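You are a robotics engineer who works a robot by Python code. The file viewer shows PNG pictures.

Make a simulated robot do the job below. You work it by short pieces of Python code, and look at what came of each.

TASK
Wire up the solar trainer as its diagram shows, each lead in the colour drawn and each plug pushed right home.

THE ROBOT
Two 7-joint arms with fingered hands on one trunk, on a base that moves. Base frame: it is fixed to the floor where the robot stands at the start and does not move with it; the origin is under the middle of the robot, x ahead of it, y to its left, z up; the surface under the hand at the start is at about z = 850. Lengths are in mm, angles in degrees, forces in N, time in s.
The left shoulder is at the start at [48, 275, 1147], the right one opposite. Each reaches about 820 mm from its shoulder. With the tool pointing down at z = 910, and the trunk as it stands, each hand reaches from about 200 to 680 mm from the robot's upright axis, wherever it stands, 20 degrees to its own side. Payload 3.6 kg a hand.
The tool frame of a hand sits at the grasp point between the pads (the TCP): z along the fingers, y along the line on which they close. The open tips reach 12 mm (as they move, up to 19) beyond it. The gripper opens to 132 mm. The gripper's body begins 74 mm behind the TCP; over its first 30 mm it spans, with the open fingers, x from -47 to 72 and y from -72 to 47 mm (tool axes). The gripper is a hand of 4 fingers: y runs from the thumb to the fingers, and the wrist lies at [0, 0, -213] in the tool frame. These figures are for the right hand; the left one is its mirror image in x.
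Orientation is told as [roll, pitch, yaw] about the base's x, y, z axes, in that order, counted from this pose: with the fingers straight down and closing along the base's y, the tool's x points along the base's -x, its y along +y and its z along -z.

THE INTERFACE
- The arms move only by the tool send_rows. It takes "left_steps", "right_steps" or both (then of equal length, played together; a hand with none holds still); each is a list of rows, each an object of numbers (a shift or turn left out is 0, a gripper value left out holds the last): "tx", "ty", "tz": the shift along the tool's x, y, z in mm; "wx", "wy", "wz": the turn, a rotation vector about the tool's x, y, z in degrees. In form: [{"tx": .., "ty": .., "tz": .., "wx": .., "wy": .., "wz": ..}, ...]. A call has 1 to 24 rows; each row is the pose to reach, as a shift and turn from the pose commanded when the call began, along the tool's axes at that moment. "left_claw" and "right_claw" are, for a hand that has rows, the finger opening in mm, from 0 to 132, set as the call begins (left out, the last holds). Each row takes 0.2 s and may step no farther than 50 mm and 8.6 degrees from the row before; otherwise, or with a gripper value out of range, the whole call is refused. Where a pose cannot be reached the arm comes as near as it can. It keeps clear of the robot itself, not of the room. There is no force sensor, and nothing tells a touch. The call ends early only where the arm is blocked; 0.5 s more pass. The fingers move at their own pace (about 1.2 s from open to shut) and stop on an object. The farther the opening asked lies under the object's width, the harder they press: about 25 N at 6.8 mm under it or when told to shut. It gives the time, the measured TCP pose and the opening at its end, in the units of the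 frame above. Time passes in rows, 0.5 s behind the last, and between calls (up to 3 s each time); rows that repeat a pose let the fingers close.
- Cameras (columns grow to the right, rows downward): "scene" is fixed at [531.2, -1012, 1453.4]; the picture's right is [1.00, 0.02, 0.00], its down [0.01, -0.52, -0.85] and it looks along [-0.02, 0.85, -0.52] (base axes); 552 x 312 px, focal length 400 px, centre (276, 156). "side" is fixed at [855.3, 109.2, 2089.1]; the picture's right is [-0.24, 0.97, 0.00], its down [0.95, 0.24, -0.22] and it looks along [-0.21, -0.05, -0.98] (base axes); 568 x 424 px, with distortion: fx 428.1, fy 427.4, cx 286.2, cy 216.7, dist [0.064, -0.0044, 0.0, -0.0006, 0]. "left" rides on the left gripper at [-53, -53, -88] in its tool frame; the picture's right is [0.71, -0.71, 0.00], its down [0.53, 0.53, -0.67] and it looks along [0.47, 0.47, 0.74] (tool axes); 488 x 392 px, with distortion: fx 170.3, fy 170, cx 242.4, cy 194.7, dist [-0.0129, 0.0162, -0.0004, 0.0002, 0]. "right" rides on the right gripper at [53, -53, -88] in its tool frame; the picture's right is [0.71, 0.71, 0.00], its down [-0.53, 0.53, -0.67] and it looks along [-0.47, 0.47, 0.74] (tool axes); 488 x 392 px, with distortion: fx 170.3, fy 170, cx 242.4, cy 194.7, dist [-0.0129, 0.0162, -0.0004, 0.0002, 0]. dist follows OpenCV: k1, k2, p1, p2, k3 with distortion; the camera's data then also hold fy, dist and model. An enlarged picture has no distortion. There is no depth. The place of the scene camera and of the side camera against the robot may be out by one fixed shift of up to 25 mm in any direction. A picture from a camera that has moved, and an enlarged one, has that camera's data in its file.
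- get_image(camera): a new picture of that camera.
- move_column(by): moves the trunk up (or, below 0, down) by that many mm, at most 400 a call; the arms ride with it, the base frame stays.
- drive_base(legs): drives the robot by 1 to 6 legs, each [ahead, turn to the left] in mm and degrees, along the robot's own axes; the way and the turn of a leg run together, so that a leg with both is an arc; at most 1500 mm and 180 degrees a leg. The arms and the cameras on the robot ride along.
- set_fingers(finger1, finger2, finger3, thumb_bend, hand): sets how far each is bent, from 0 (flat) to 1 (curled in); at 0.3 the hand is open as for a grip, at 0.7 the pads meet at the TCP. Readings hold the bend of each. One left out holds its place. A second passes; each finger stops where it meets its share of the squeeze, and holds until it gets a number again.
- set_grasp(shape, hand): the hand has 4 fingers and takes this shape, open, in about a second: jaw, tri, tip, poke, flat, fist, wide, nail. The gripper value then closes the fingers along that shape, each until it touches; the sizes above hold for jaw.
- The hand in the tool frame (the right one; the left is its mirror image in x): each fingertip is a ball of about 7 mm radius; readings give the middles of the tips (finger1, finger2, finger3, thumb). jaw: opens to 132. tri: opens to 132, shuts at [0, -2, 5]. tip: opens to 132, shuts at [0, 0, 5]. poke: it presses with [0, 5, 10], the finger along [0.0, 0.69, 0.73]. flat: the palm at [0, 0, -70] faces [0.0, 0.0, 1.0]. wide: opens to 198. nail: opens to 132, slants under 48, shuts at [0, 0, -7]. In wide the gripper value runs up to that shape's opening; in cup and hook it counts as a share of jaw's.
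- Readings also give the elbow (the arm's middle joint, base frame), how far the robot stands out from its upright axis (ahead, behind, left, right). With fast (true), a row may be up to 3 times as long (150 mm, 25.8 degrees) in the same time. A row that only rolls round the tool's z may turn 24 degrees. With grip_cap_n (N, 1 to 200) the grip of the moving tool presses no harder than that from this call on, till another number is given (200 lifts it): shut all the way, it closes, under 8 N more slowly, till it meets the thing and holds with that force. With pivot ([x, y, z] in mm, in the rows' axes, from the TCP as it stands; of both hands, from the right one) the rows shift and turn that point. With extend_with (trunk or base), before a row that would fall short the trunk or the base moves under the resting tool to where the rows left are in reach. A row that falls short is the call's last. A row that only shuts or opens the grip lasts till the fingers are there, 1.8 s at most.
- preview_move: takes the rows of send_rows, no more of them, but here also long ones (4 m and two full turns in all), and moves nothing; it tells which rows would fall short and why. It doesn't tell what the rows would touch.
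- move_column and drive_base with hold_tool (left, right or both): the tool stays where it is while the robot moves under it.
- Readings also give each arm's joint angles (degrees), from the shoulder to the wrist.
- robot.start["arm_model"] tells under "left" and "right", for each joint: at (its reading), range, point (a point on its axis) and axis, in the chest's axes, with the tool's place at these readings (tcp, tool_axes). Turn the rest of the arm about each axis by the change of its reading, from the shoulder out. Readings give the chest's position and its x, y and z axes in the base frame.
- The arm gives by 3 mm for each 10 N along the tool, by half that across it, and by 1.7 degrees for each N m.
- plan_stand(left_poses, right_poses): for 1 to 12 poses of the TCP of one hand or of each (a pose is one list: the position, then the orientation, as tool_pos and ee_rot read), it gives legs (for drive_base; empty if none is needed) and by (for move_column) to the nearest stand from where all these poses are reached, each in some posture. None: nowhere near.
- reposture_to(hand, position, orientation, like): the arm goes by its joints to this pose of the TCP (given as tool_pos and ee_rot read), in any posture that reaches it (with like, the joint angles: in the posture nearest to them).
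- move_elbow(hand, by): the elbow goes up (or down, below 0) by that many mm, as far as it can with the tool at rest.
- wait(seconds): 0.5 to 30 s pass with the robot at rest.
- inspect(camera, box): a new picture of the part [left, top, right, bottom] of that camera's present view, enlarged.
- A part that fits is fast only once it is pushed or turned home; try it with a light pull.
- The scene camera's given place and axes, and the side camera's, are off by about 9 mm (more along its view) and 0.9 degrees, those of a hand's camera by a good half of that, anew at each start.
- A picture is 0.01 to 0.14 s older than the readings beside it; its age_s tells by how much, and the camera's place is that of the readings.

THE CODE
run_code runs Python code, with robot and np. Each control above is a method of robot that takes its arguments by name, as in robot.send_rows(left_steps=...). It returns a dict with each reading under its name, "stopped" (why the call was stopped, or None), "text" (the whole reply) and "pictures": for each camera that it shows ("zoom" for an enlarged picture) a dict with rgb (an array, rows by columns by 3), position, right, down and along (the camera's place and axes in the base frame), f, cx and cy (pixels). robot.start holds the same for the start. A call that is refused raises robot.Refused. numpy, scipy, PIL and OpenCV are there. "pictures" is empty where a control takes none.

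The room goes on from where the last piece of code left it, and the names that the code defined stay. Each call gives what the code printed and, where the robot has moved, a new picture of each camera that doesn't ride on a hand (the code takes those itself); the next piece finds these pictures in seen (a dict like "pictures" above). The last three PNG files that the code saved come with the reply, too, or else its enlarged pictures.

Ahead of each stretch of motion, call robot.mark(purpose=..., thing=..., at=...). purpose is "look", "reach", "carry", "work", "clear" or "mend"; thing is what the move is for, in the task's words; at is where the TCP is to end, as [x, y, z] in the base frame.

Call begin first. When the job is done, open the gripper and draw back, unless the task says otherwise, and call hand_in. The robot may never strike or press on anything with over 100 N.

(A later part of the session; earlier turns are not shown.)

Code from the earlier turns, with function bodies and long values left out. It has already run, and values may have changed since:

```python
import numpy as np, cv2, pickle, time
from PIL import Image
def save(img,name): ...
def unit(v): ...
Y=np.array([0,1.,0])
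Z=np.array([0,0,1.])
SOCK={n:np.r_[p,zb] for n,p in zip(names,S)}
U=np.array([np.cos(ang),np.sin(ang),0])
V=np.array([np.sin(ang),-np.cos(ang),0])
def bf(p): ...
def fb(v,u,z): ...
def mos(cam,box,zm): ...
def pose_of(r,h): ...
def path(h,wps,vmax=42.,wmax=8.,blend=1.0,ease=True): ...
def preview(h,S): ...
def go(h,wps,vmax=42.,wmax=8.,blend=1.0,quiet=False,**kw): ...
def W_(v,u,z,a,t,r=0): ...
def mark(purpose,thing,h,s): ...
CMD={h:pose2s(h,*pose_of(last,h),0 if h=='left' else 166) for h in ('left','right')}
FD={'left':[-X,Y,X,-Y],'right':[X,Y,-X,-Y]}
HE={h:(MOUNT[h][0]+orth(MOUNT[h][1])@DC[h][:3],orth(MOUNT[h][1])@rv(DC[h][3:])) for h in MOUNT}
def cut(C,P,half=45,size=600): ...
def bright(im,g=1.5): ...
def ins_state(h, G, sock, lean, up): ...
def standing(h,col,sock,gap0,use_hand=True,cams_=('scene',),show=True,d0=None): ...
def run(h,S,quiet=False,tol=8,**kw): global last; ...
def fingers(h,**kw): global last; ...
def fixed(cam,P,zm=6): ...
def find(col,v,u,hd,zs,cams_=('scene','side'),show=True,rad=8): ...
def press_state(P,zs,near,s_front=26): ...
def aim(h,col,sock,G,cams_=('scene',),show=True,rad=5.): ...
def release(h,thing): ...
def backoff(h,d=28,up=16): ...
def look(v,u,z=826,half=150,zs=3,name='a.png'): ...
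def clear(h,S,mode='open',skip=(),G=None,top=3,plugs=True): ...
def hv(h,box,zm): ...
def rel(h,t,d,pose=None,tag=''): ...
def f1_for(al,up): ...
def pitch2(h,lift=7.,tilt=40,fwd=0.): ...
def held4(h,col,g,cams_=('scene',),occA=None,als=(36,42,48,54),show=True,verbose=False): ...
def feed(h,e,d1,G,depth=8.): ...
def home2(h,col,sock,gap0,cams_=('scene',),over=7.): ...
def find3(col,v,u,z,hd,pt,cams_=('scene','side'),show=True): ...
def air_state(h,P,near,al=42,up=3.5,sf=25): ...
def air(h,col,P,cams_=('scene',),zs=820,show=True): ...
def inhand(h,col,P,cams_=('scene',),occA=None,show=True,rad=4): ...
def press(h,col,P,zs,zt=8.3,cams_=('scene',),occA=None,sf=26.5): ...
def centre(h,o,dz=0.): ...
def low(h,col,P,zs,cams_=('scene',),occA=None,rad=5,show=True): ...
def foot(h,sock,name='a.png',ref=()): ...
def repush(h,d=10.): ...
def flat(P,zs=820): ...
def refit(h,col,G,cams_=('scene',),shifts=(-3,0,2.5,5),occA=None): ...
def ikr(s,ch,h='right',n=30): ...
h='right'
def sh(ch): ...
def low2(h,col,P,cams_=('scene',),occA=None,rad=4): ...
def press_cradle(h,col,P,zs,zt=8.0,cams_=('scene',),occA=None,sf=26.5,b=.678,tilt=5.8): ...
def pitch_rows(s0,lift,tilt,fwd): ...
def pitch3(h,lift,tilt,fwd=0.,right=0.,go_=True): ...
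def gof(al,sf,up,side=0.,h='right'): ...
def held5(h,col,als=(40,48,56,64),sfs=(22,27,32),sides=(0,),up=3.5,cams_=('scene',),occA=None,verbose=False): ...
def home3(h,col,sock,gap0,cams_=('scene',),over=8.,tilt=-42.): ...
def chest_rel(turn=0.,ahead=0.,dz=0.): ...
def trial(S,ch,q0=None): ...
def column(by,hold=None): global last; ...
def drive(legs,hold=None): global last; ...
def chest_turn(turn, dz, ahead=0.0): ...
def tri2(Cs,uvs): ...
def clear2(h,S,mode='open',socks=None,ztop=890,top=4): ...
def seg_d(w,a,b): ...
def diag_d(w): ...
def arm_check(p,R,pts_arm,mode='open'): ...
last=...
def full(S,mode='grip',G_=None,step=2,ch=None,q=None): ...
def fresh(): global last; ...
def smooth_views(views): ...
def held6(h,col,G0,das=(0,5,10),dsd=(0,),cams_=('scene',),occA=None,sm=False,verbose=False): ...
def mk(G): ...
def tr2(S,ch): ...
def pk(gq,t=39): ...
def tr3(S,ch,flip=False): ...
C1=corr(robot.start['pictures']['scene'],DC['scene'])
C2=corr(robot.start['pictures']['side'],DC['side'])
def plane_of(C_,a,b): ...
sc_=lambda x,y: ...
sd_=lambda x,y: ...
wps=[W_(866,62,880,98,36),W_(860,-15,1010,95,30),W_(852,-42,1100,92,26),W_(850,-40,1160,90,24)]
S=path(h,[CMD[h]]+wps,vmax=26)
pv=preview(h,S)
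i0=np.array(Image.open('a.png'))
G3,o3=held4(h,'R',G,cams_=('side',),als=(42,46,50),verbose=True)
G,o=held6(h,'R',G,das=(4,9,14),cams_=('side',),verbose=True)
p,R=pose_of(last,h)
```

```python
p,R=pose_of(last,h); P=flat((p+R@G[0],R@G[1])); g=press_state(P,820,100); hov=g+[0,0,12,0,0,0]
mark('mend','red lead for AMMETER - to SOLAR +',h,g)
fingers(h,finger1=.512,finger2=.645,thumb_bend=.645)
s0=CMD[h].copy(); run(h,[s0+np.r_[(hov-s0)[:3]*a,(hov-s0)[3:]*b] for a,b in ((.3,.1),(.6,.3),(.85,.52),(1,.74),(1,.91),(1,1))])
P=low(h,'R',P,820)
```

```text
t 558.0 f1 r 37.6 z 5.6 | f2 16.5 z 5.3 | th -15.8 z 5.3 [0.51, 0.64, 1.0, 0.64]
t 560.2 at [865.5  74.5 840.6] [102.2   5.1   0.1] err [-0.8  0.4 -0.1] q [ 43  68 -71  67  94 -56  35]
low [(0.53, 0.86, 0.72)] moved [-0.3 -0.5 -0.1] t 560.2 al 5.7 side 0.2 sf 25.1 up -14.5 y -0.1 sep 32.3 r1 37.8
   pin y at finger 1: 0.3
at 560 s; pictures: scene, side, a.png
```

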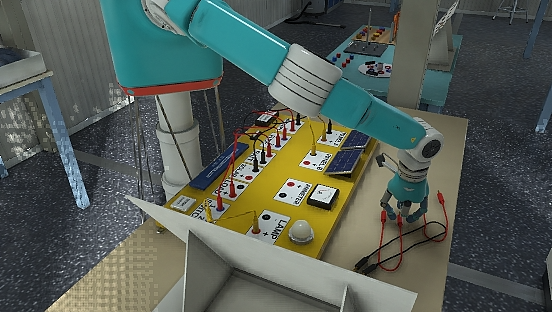

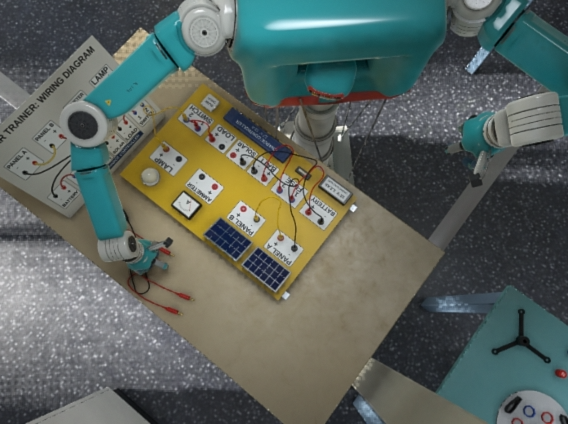

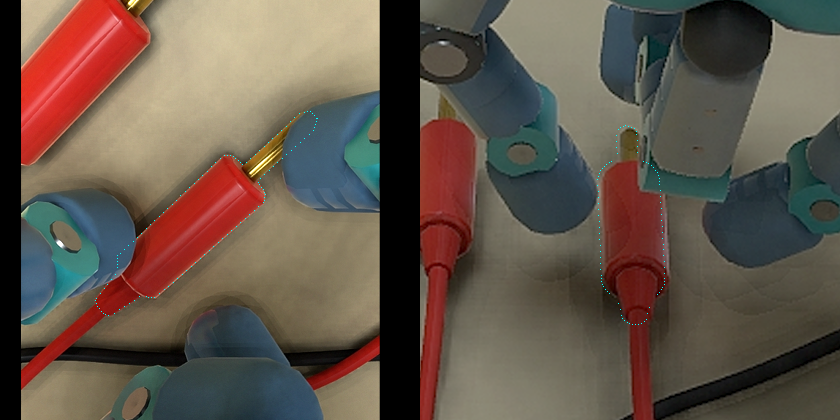

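```python
G,o=press_cradle(h,'R',P,820,zt=8.0,sf=27.2,b=.6775)
print(last['right_fingertips'],last['right_bend'])
if o['up']>1.8 and abs(o['y'])<1.8 and o['sep']<25.5 and o['al']>15:
    save(np.array(Image.open('a.png')),'b.png')
    pitch2(h,7.,40); G,o=held6(h,'R',gof(38,o['sf'],3.3),das=(-5,0,7),cams_=('side',)); print(last['right_fingertips'])
```

```text
t 561.3 at [867.7  71.1 830. ] [102.2   5.6  -0.2] err [ 0.8 -0.8  2. ] q [ 42  67 -70  65  94 -54  33]
t 562.8 f1 r 37.8 z 4.8 | f2 12.5 z 5.2 | th -12.0 z 6.0 [0.51, 0.67, 1.0, 0.67]
pressed(14) [(0.25, 0.54, 0.5), (0.0, 0.15, 0.12)] t 562.8 al 21.4 side -1.6 sf 27.4 up 4.6 y 0.3 sep 24.5 r1 37.8
[[37.8, 0.3, 4.8], [-0.3, 12.5, 5.2], [17.3, 0.1, -38.8], [-0.1, -12.0, 6.0]] [0.51, 0.67, 1.0, 0.67]
t 564.7 at [867.1  71.4 835.4] [102.3  39.9   0.1] err [ 0.2 -0.5  0.3] q [ 26  61 -45  45 130 -61 -13]
held6 [(0.76, 0.85, 0.67), (0.08, 0.0, 0.0)] t 564.7 al 38.3 side -0.5 sf 27.3 up 3.1 y 0.4 sep 24.0 r1 37.8
[[37.8, 0.3, 4.8], [0.4, 12.0, 6.4], [17.3, 0.1, -38.8], [-0.1, -12.0, 6.0]]
at 565 s; pictures: scene, side, b.png, a.png
```

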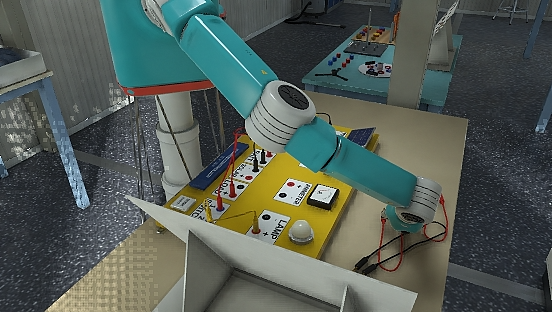

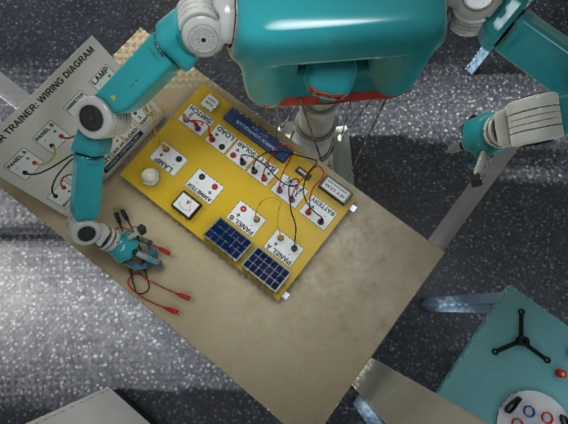

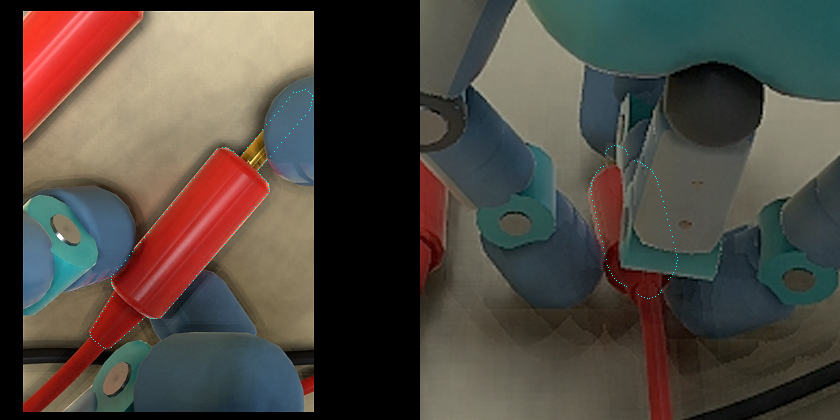

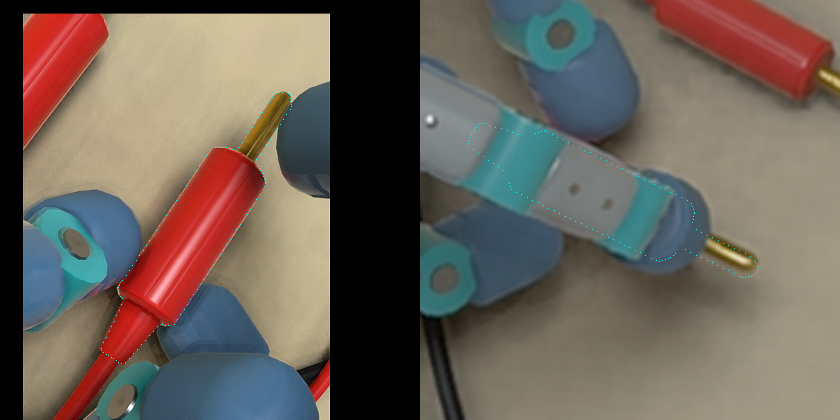

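```python
wps=[W_(866,58,882,101,36),W_(860,-15,1010,96,30),W_(852,-42,1100,92,26),W_(850,-40,1160,90,24)]
S=path(h,[CMD[h]]+wps,vmax=26); pv=preview(h,S); assert 'every row' in pv
fingers(h,finger1=.611); G,o=held6(h,'R',G,das=(3,8),cams_=('side',)); i0=np.array(Image.open('a.png'))
assert o['up']>.2
fingers(h,finger2=.683,thumb_bend=.683); G,o=held6(h,'R',G,das=(0,4),dsd=(0,-4),cams_=('side',)); save(np.vstack([i0,np.array(Image.open('a.png'))]),'b.png')
if -.5<o['up']<4.8:
    mark('carry','red lead, lifted out of the pile',h,wps[-1]); run(h,S); print(last['right_fingertips'])
    A=mos('scene',[300,20,520,312],2.4); save(bright(A['rgb'],1.4),'c.png')
```

```text
t 566.1 f1 r 22.2 z 6.5 | f2 12.1 z 5.2 | th -12.0 z 4.7 [0.6, 0.67, 1.0, 0.67]
held6 [(0.58, 0.51, 0.63), (0.69, 0.25, 0.0)] t 566.1 al 47.3 side 0.6 sf 27.1 up 4.8 y -1.1 sep 24.1 r1 22.2
t 567.3 f1 r 22.2 z 6.5 | f2 10.1 z 5.2 | th -10.6 z 4.7 [0.61, 0.68, 1.0, 0.68]
held6 [(0.65, 0.58, 0.64), (0.69, 0.13, 0.0)] t 567.3 al 52.7 side 2.4 sf 26.5 up 6.4 y -1.0 sep 20.7 r1 22.2
at 567 s; pictures: scene, side, a.png, b.png
```

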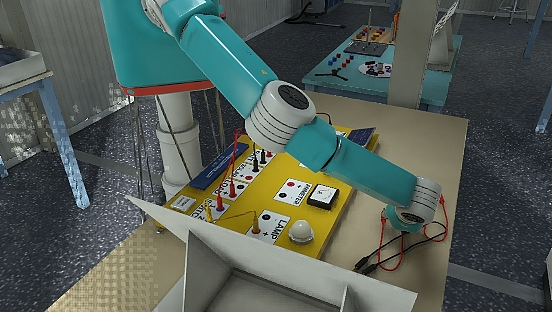

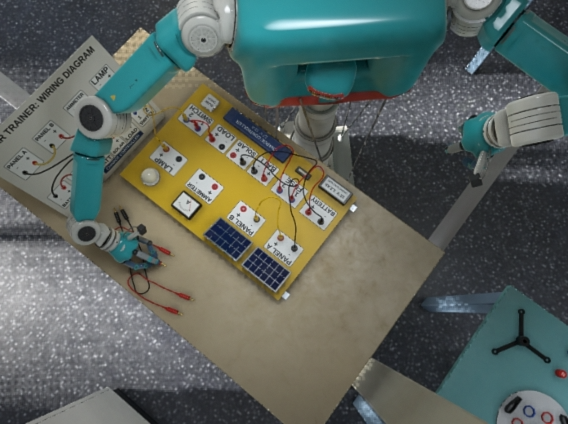

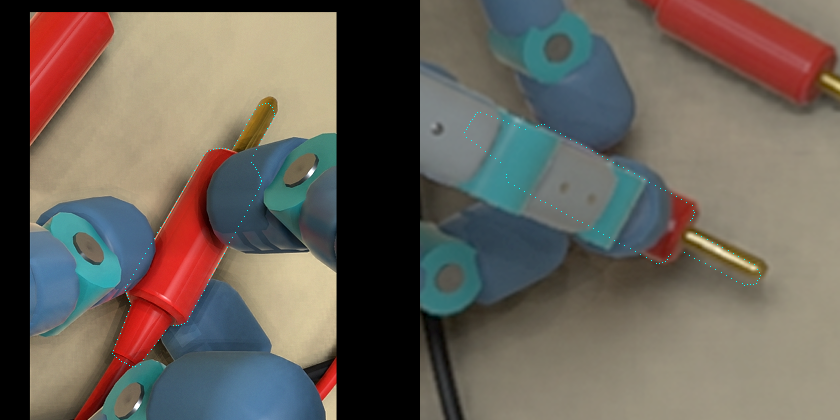

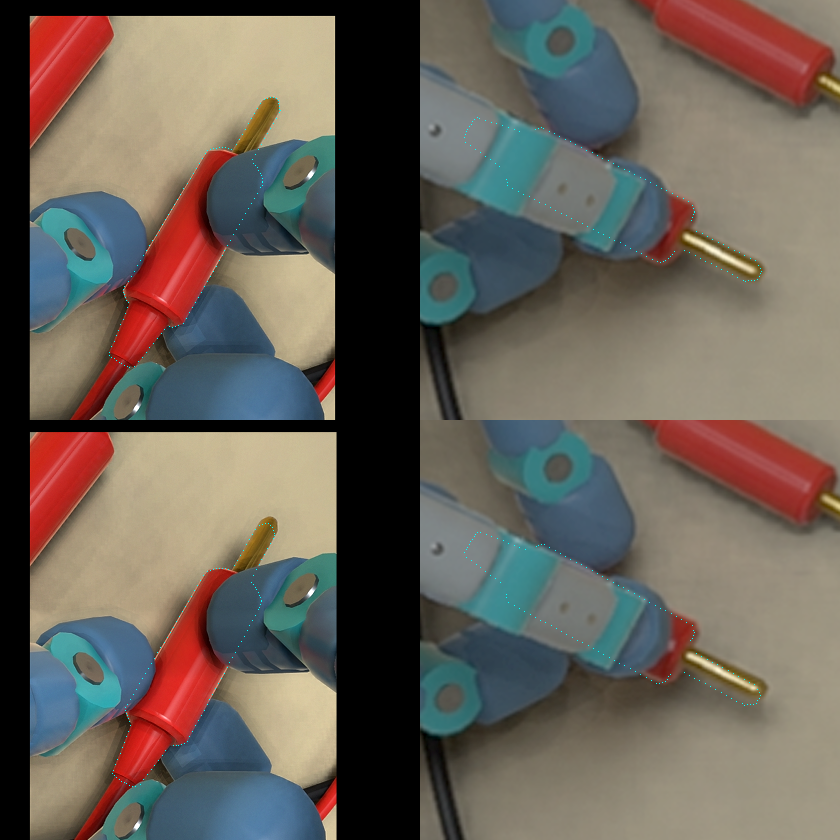

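```python
def up0(G_,al=47.):
    cam=HE[h][0]; n_=unit(np.cross(G_[0]-cam,G_[1])); a=np.radians(al); nn=FD[h][0]*np.sin(a)-Z*np.cos(a); c=np.array([0,0,5.])
    return round(float(((cam-c)@n_)/(nn@n_)),2)
def dof(al,sd): a=np.radians(al); return unit(FD[h][0]*np.cos(a)+Z*np.sin(a)+Y*np.tan(np.radians(sd)))
print('failed',up0((np.array([30.56,2.3,33.47]),unit(np.array([.63,.06,.78])))))
print('Y1 first',up0((np.array([32,-.7,34.7]),dof(46.3,-.8))),'R5 second',up0((np.array([31.6,-4.2,31.2]),dof(43.7,-6.2))),'R5 first',up0((np.array([23.5,2.2,39.6]),dof(61.9,3.)),62),'Y1 second',up0((np.array([29.3,2.1,31.8]),dof(48.1,2.2))))
print('previous try',up0(G3),'now',up0(G))
```

```text
failed 5.52
Y1 first 2.44 R5 second 3.32 R5 first 4.47 Y1 second 5.03
previous try 4.8 now 3.78
at 567 s; pictures: none, as the robot has not moved
```

```python
G=gof(48.5,26.8,3.8,0)
mark('carry','red lead, lifted out of the pile',h,wps[-1]); run(h,S); print(last['right_fingertips'])
A=mos('scene',[300,20,520,312],2.4); save(bright(A['rgb'],1.4),'c.png')
look(850,10,826,140,zs=4,name='b.png')
```

```text
t 570.7 at [ 849.1  -38.5 1159.9] [90.  24.1  0.2] err [-0.9  1.5 -0.1] q [ 17 120 -38  88 145 -65  18]
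[[22.2, -0.1, 6.5], [1.0, 11.0, 4.4], [17.3, 0.1, -38.8], [-0.4, -10.6, 4.7]]
at 571 s; pictures: scene, side, c.png, b.png
```

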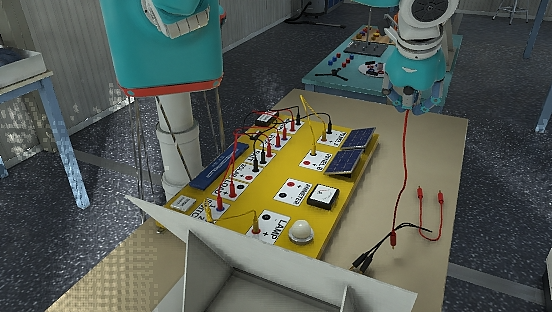

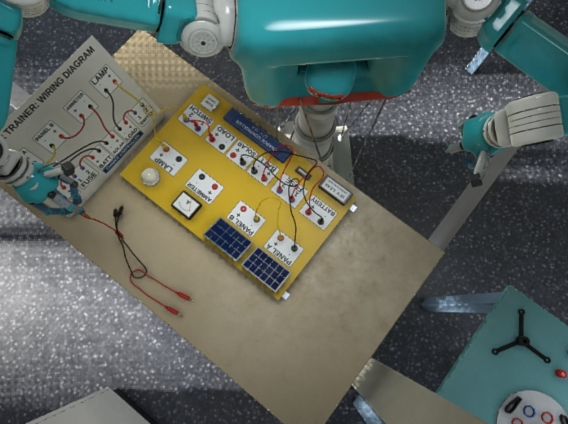

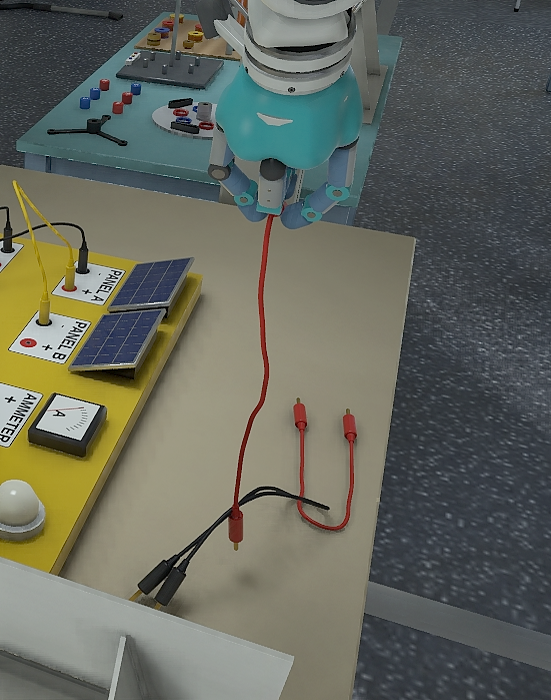

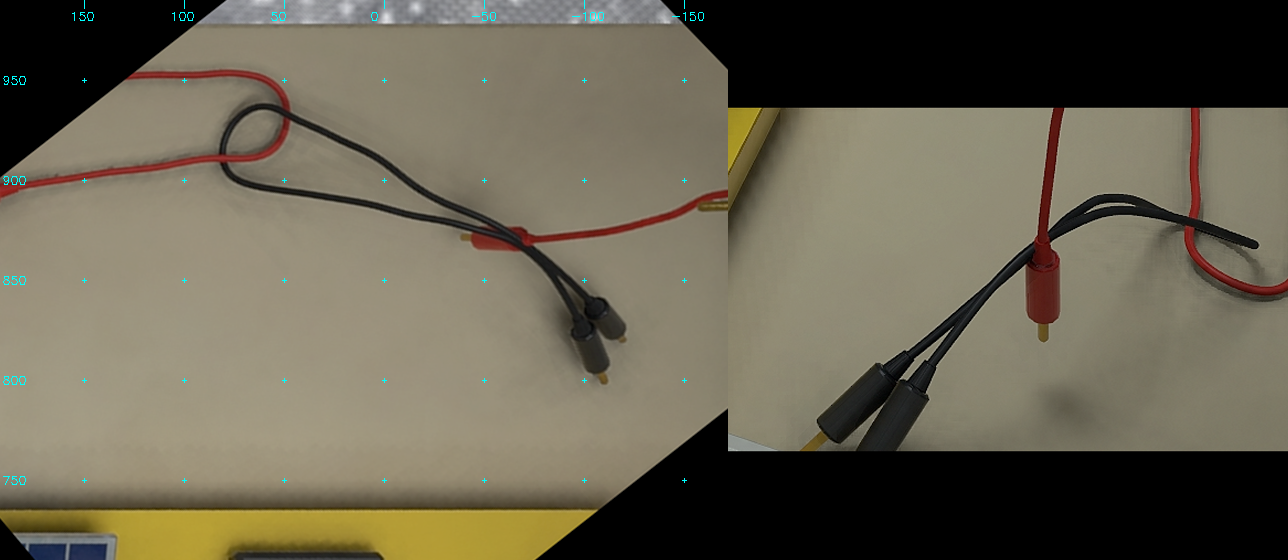

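```python
c=fb(862,-45,880)
A=fixed('scene',c,6); B=fixed('side',c,6)
save(bright(np.hstack([cut(A,c,55,600),cut(B,c,55,600)]),1.5),'a.png')
Hh=hv(h,[150,0,488,300],2.5); save(bright(Hh['rgb'],1.1),'b.png')
```

```text
at 571 s; pictures: a.png, b.png
```

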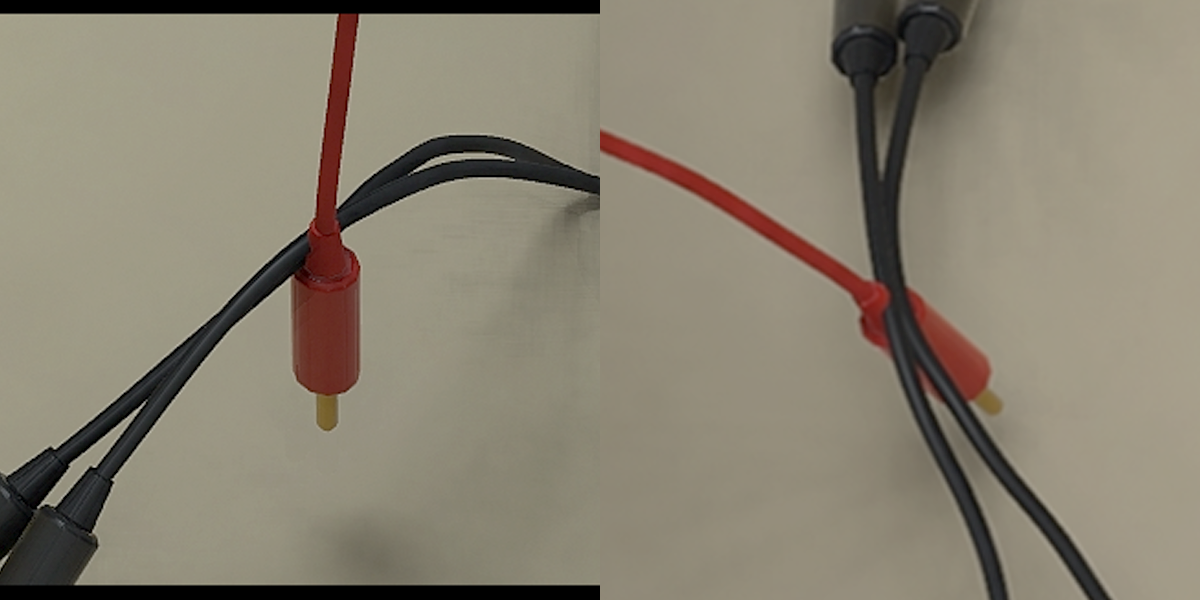

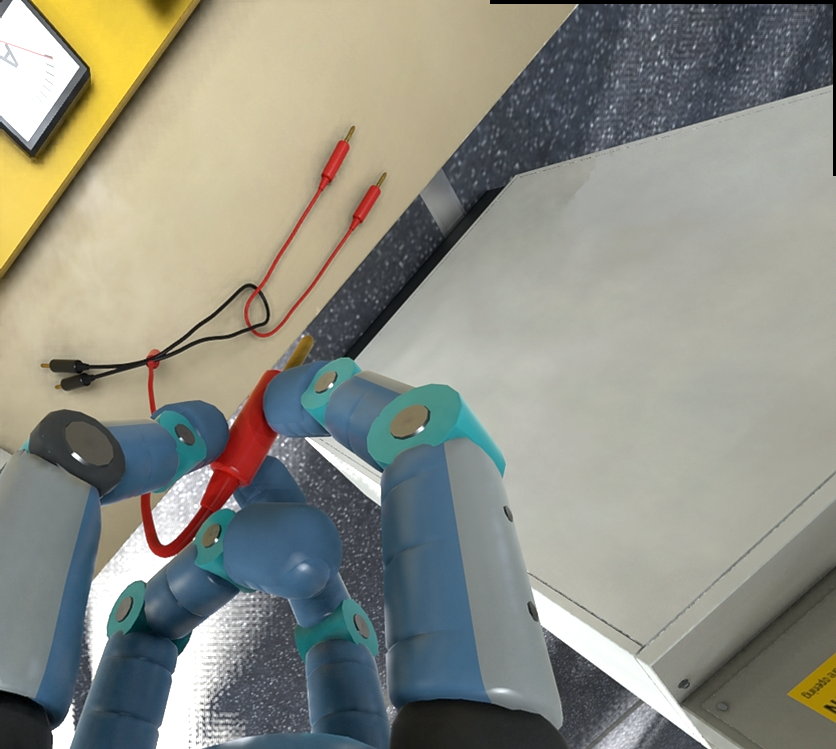

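```python
wps=[W_(838,15,1180,87,22),W_(830,75,1182,84,20)]
mark('carry','red lead, drawn clear of the black one',h,wps[-1]); go(h,wps,vmax=26)
look(860,10,826,140,zs=4,name='b.png')
```

```text
t 572.5 at [ 829.4   75.5 1183.5] [84.2 20.   0.2] err [-0.6  0.5  1.5] q [ 29  98 -18  98 110 -80  62]
at 573 s; pictures: scene, side, b.png
```

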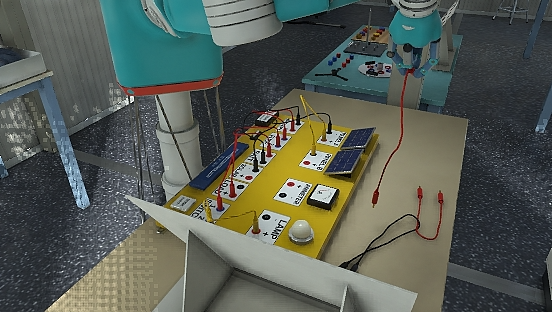

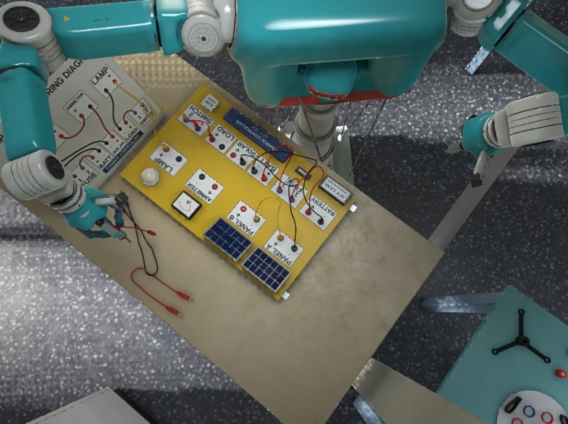

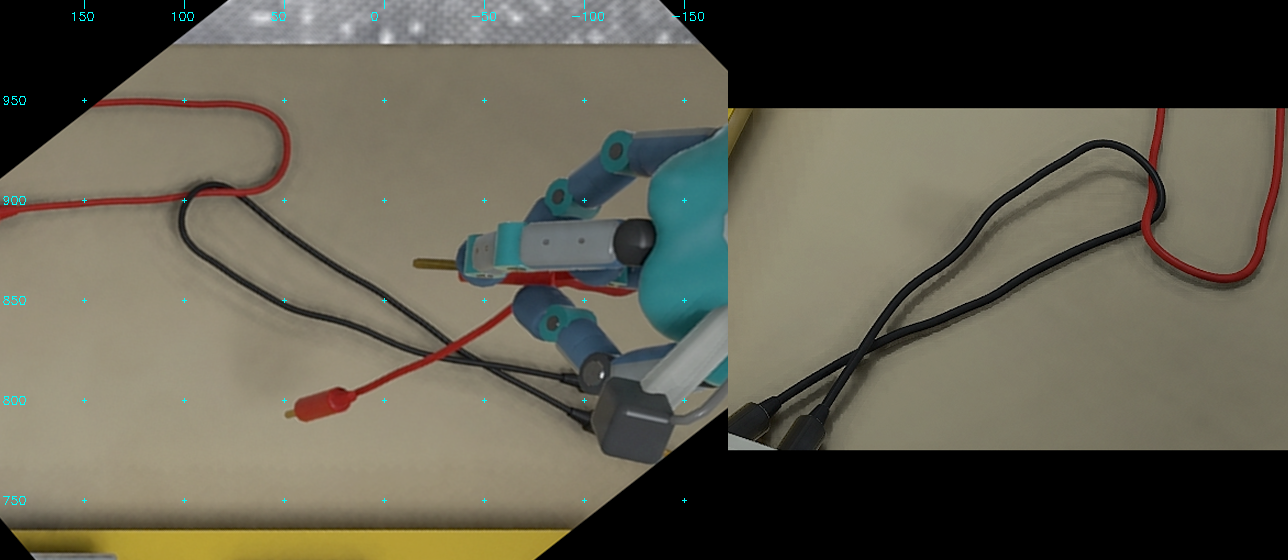

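```python
x_,r_=tri2([C1,C2],[(374.5,205),(156,235)]); print(bf(x_),r_)
Pt=find3('R',*bf(x_),160,-75)
```

```text
[806.72  44.73 879.42] [np.float64(0.5), np.float64(0.5)]
found tip [815.7   29.98 871.13] heading 108.6 pitch -85.6 [(0.91, 1.0, 0.75), (1.0, 1.0, 0.29)] axis at 42 [816.73  26.9  913.01]
at 575 s; pictures: b.png
```

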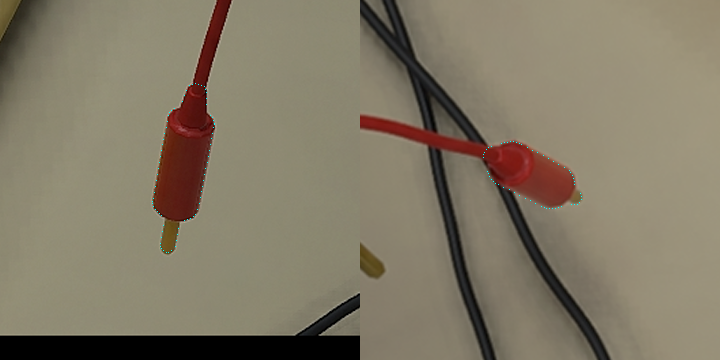

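```python
hs=ins_state(h,G,'AM-',76,10)
wps=[W_(852,160,1174,84,20),W_(858,176,1142,84,20),W_(836,166,1110,84,17),W_(770,135,1050,82,4),W_(690,85,975,80,-16),W_(612,36,930,77,-38),hs+[0,0,10,0,0,0],hs]
S=path(h,[CMD[h]]+wps,vmax=32,blend=.6); o_=full(S,G_=G,step=3); pv=preview(h,S); print(len(S),pv); assert 'every row' in pv and len(S)<=24
mark('carry','red lead to AMMETER -',h,hs); run(h,S); print(last['right_fingertips'])
e,d1,G,views=aim(h,'R','AM-',G); _=rel(h,SOCK['AM-']+e,d1)
look(760,70,z=830,half=130,zs=4,name='c.png')
```

```text
rows 18 max err 0.0 min margin 21
[ 834   90 1181] [84. 20.] [ 33  95 -21  97 107 -82  64] 0.0 [318. 221.] [ 651 -209 1332]
[ 855  169 1154] [84. 20.] [ 51  80 -35  89  96 -84  69] 0.0 [286. 237.] [ 691 -141 1296]
[ 807  152 1084] [83. 11.] [ 47  82 -43 101  92 -80  79] 0.0 [283. 223.] [ 685 -155 1291]
[ 744  119 1026] [81. -2.] [ 48  82 -54 113  86 -84  93] 0.0 [255. 223.] [ 686 -152 1287]
[682  80 971] [ 80. -18.] [ 52  77 -70 118  83 -90 106] 0.0 [187. 231.] [ 695 -127 1270]
[612  36 929] [ 77. -37.] [ 58  67 -90 117  86 -94 120] 0.0 [119. 253.] [ 706  -77 1248]
[589  21 902] [ 76. -42.] [ 59  63 -98 115  87 -91 123] 0.0 [ 94. 229.] [ 706  -58 1235]
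min loop/diag [ 94. 221.] [(10.0, 'board', 16, 'pin'), (35.7, 'amm', 13, 'pin'), (40.0, 'table', 16, 'pin')]
18 every row is in reach
t 579.3 at [587.9  21.3 904.3] [ 76.1 -41.8   0.1] err [-1.2  0.2  2. ] q [  44   63  -78  116   81 -103  122]
[[22.2, -0.1, 6.5], [0.4, 10.2, 5.4], [17.3, 0.1, -38.8], [-0.4, -10.6, 4.7]]
t 579.3 pnp [1.  0.1 1. ] 7 | tip-socket [ 0.44 -0.82 10.67] lean [0.6 0.3] [(0.72, 0.4, 0.33), (0.96, 0.58, 0.58)] | in hand [31.7  0.9 34.8] shift [0.5 0.9 0.4] off [ 2.5  0.6 -2.3]
 t 579.3 al 47.8 side 0.6 sf 28.0 up 3.0 y 1.7 sep 20.8 r1 22.2
at 579 s; pictures: scene, side, a.png, c.png
```

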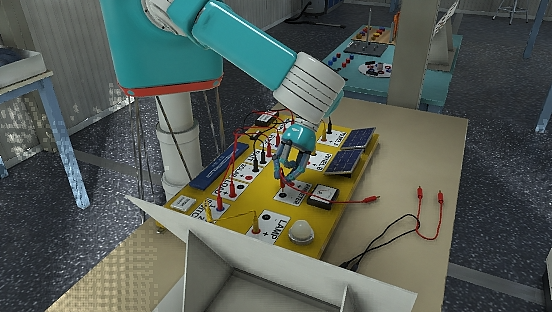

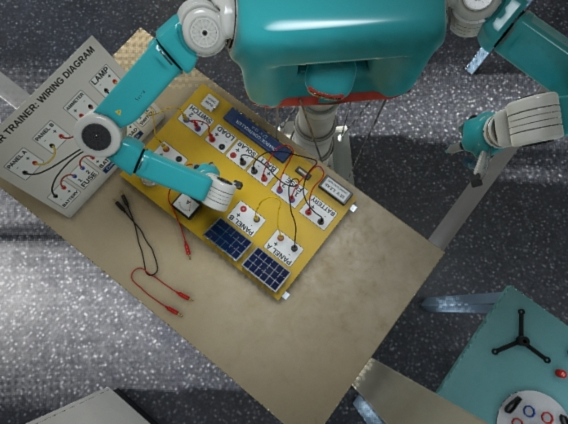

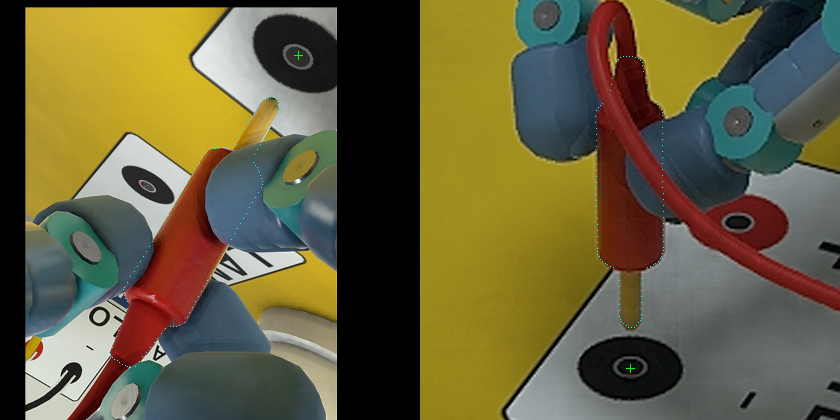

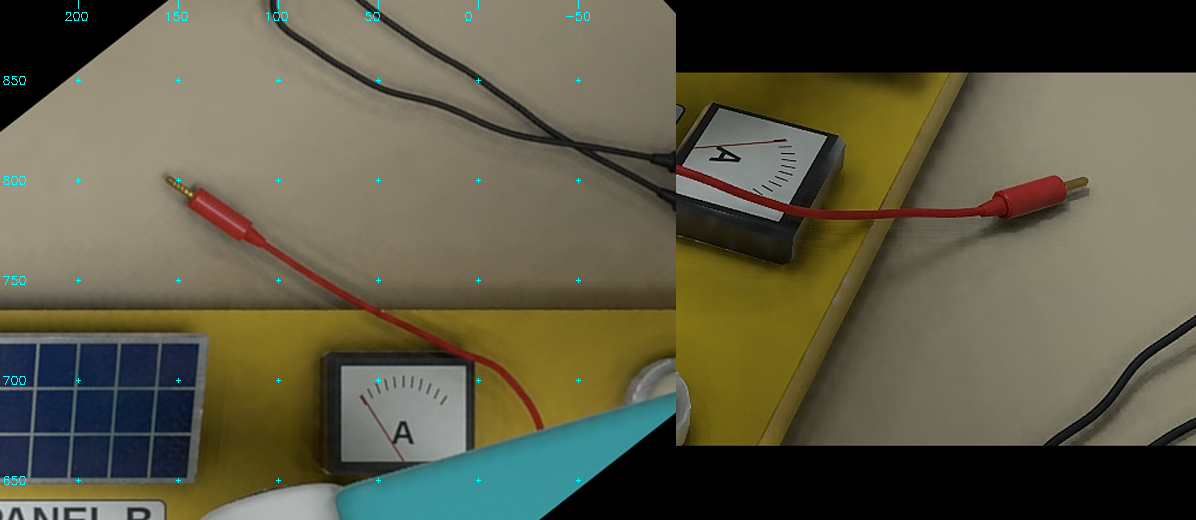

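```python
mark('work','red plug into AMMETER -',h,CMD[h]-[0,0,18,0,0,0])
feed(h,e,d1,G,depth=7.5); t1,d1,gap,_=standing(h,'R','AM-',10.5)
assert gap<11.9
gap=home3(h,'R','AM-',gap,over=8.5); foot(h,'AM-','b.png')
```

```text
t 580.7 at [587.6  22.4 885.9] [ 76.1 -42.1   0.5] err [-1.5  0.3  1.7] q [  43   61  -79  113   80 -102  120]
t 580.7 AM- gap 11.17 lean [-1.4   4.98] [(0.3, 0.6, 0.53), (0.38, 0.13, 0.1)] pinch rel. socket [-1.41 -3.25 36.48]
t 581.7 f1 r 30.5 z 5.2 | f2 16.9 z 4.9 | th -16.7 z 4.9 [0.56, 0.64, 1.0, 0.64]
t 581.7 AM- gap 10.77 lean [-1.31  4.36] [(0.22, 0.84, 0.37), (0.38, 0.64, 0.25)] pinch rel. socket [-1.06 -3.75 35.13]
t 582.4 AM- gap 10.96 lean [-1.13  3.36] [(0.43, 0.74, 0.61), (0.38, 0.7, 0.3)] pinch rel. socket [-1.55  2.94 50.13]
tips off the shoulder place [-0.55 -0.2   0.44]
t 583.4 f1 r 30.5 z 5.2 | f2 9.1 z 5.5 | th -8.6 z 5.2 [0.56, 0.68, 1.0, 0.69]
t 585.8 at [590.1  25.7 888.2] [ 76.  -41.9   0.1] err [-1.   0.5  0.7] q [  45   61  -80  113   80 -102  121]
t 585.8 AM- gap 0.06 lean [0.34 0.09] [(0.0, 0.66, 0.3), (0.0, 0.7, 0.0)] pinch rel. socket [ 0.53 -0.9  38.53]
at 586 s; pictures: scene, side, a.png, b.png
```

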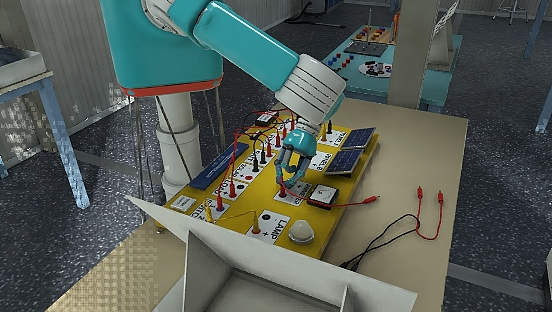

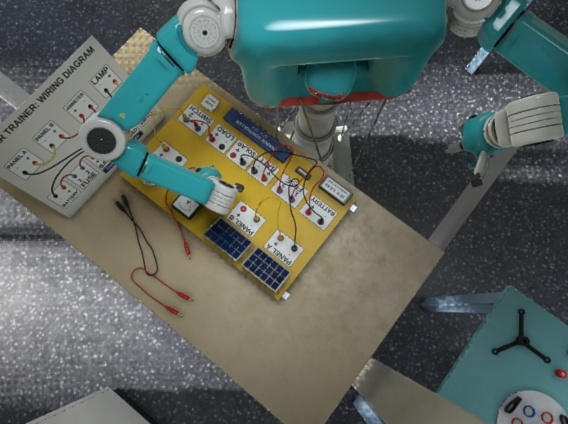

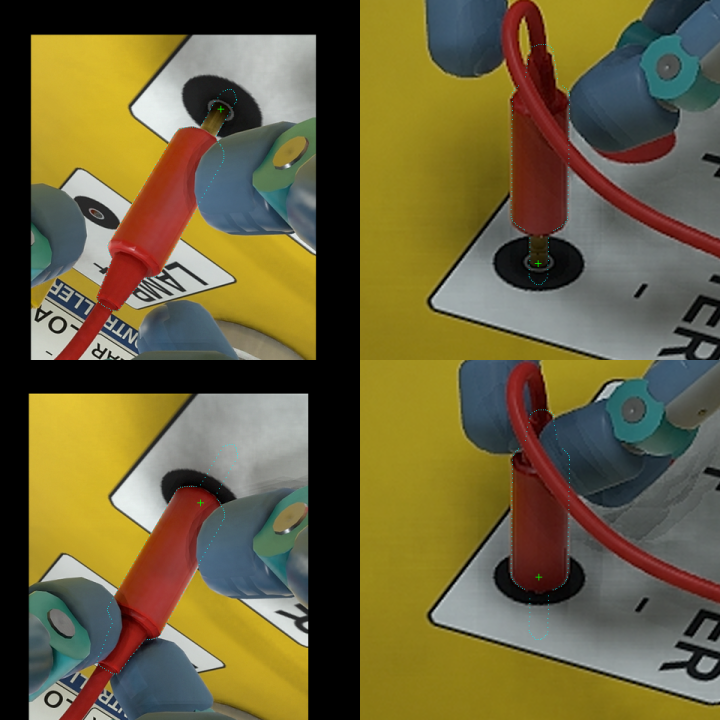

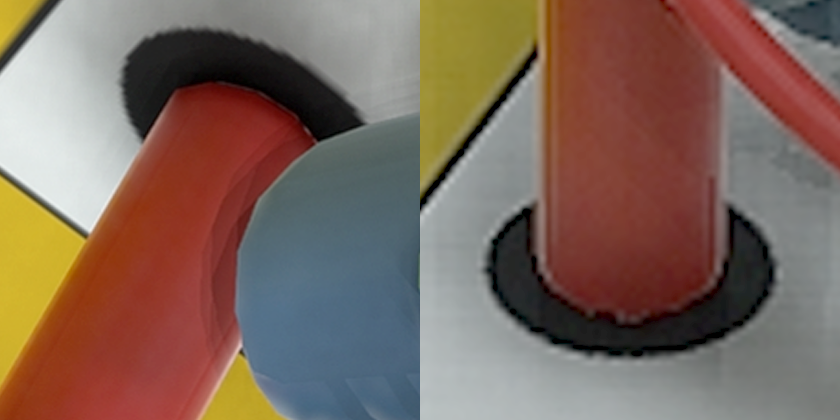

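```python
P0=find('R',803,157,55,820); P=flat(P0,820); g=press_state(P,820,55); hov=g+[0,0,15,0,0,0]
wps=[backoff(h,28,18),W_(670,85,950,68,-20),hov+np.r_[-V*6+Z*62,2,-4,0],hov]
S=path(h,[CMD[h]]+wps); o_=full(S,'open',step=3); print(clear(h,[g],'open'))
for a in ((6,40,0),(10,38,4),(14,38,6)): print(a,clear(h,pitch_rows(g,*a),'cradle',skip=('table',),top=2))
print(preview(h,S+[g]+pitch_rows(g,10,38,4)))
```

```text
found tip [801.02 154.64 825.17] heading 57.1 pitch -3.1 mid z 826.9 [(1.0, 1.0, 0.76), (0.92, 0.93, 0.89)]
rows 9 max err 0.0 min margin 18
[599  39 898] [ 75. -39.] [ 51  62 -85 113  83 -97 121] 0.0 [110. 243.] [ 697  -71 1207]
[675  86 941] [ 68. -19.] [ 59  75 -83 113  87 -82 116] 0.0 [195. 251.] [ 701 -106 1276]
[767 117 893] [59.  1.] [ 52  75 -79  99  80 -60 111] 0.0 [239. 226.] [ 694 -124 1258]
[778 119 844] [57.  5.] [ 46  71 -79  93  75 -52 112] 0.0 [216. 212.] [ 690 -121 1227]
min loop/diag [110. 212.] [(10.2, 'pan2', 7, 'c9'), (11.0, 'board', 7, 'c10'), (16.7, 'table', 7, 'c5')]
[(1.7, 'table', 0, 'c5'), (4.8, 'board', 0, 'c10'), (10.2, 'pan2', 0, 'c9')]
(6, 40, 0) [(0.3, 'board', 5, 'c10'), (7.7, 'amm', 5, 'body-100')]
(10, 38, 4) [(5.6, 'board', 5, 'c10'), (7.9, 'pan2', 4, 'c9')]
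(14, 38, 6) [(7.9, 'pan2', 5, 'c9'), (9.0, 'board', 5, 'c10')]
every row is in reach
at 586 s; pictures: scene, side, b.png
```

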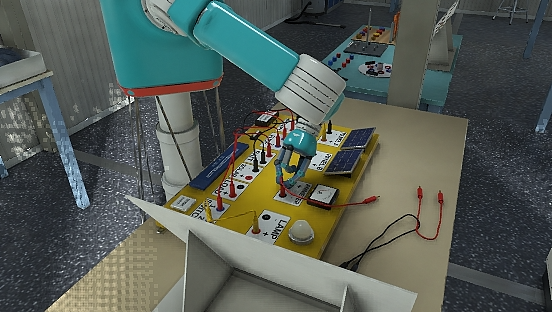

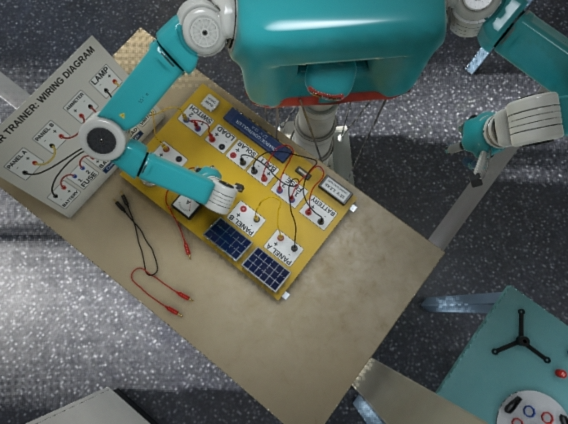

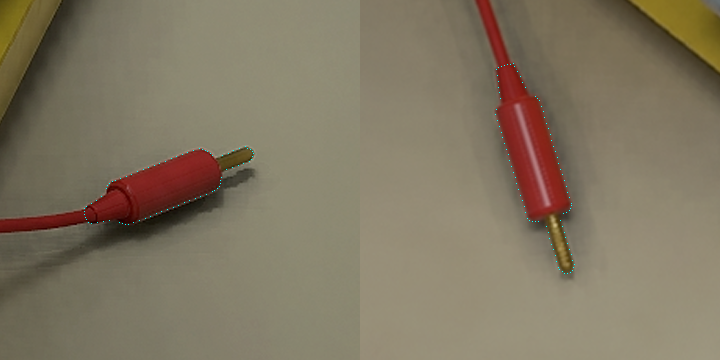

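```python
release(h,'red plug in AMMETER -')
mark('reach','other plug of the red lead, for SOLAR +',h,hov)
go(h,wps)
P0=find('R',*bf(P0[0])[:2],57,820,cams_=('scene',),show=False) if False else P0
P=low2(h,'R',P0); print(bf(P[0]),np.degrees(np.arctan2(P[1]@U,P[1]@V)))
```

```text
t 586.8 f1 r 37.8 z 4.7 | f2 17.2 z 6.3 | th -16.8 z 5.7 [0.51, 0.64, 1.0, 0.64]
t 589.1 at [779.3 119.1 845.8] [57.   4.9 -0. ] err [ 1.1 -0.3  2.1] q [ 38  70 -67  94  72 -58 110]
low [(0.76, 0.76, 0.76)] moved [1.  0.  0.2] t 589.1 al 8.1 side 0.1 sf 27.0 up -17.6 y -0.6 sep 34.0 r1 37.8
   pin y at finger 1: -0.3
[802.04 154.68 825.36] 56.92324893424606
at 589 s; pictures: scene, side, a.png
```

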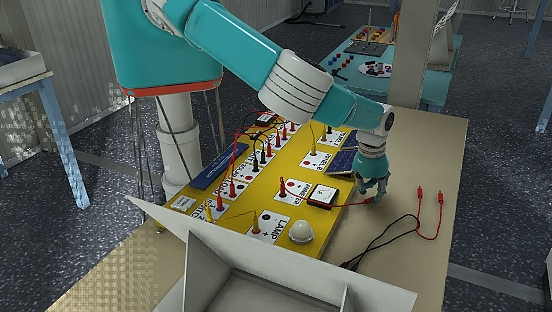

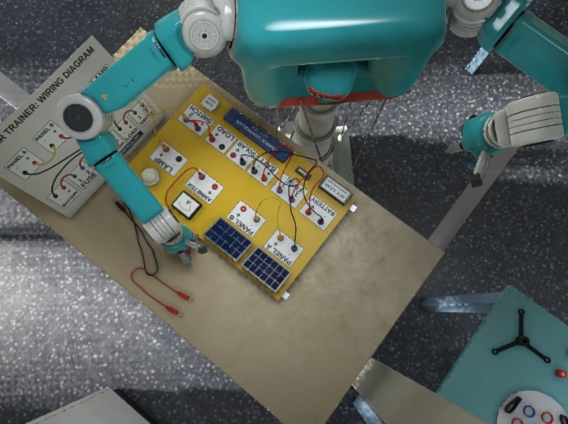

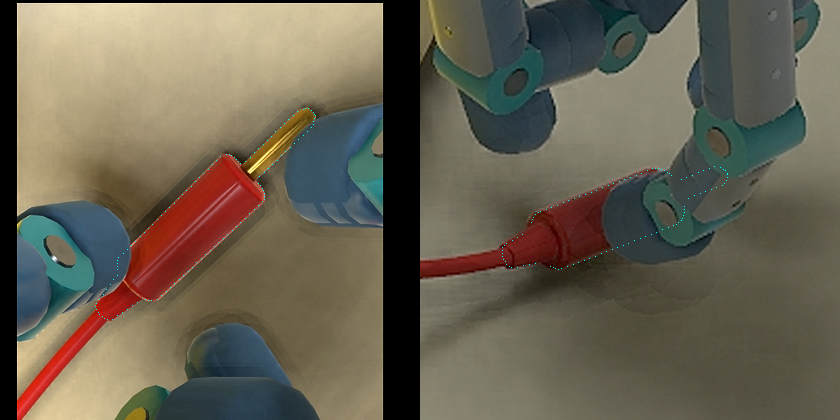

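```python
G,o=press_cradle(h,'R',P,820,zt=8.2,sf=27.)
print(last['right_fingertips'],last['right_bend'])
```

```text
t 590.0 at [778.1 118.5 827.9] [57.   5.9  0. ] err [ 0.7 -0.4  1.4] q [ 37  69 -67  92  70 -55 110]
t 591.3 f1 r 37.8 z 4.7 | f2 13.4 z 5.5 | th -11.1 z 5.4 [0.51, 0.66, 1.0, 0.67]
pressed(14) [(0.23, 0.89, 0.65), (0.0, 0.45, 0.33)] t 591.3 al 22.0 side 0.7 sf 26.9 up 4.9 y -1.0 sep 24.5 r1 37.8
[[37.8, 0.0, 4.7], [0.2, 13.4, 5.5], [17.3, 0.1, -38.8], [-0.2, -11.1, 5.4]] [0.51, 0.66, 1.0, 0.67]
at 592 s; pictures: scene, side, a.png
```

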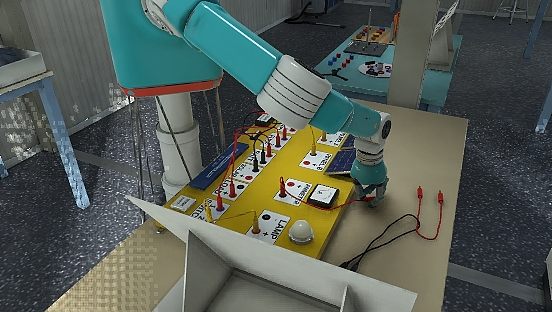

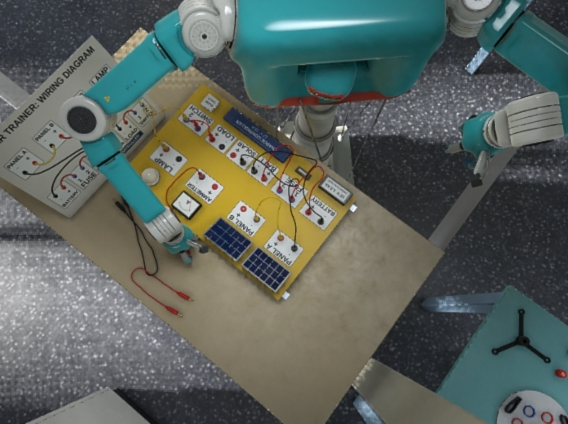

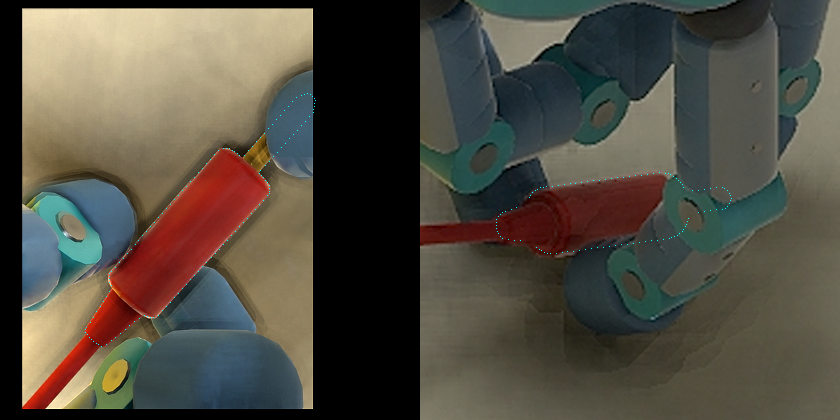

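```python
pitch3(h,10.,36,4.,0.)
G,o=held6(h,'R',gof(42,27,3.3),das=(-8,0,8,16),verbose=True); print(up0(G),last['right_fingertips'])
```

```text
[(5.4, 'board', 5, 'c10'), (8.2, 'pan2', 4, 'c9')]
t 593.8 at [779.9 121.9 838.5] [56.9 35.9 -0.1] err [ 0.3 -0.4  2. ] q [ 13  74 -53 103  33 -26 133]
   4.59 t 593.8 al 33.6 side -0.1 sf 25.4 up 3.0 y 0.1 sep 23.4 r1 37.8
   4.59 t 593.8 al 33.6 side -0.1 sf 25.4 up 3.0 y 0.1 sep 23.4 r1 37.8
held6 [(0.39, 0.91, 0.47), (0.57, 0.14, 0.32)] t 593.8 al 33.6 side -0.1 sf 25.4 up 3.0 y 0.1 sep 23.4 r1 37.8
4.33 [[37.8, 0.0, 4.7], [-0.4, 12.0, 4.1], [17.3, 0.1, -38.8], [-0.1, -11.4, 4.7]]
at 594 s; pictures: scene, side, a.png
```

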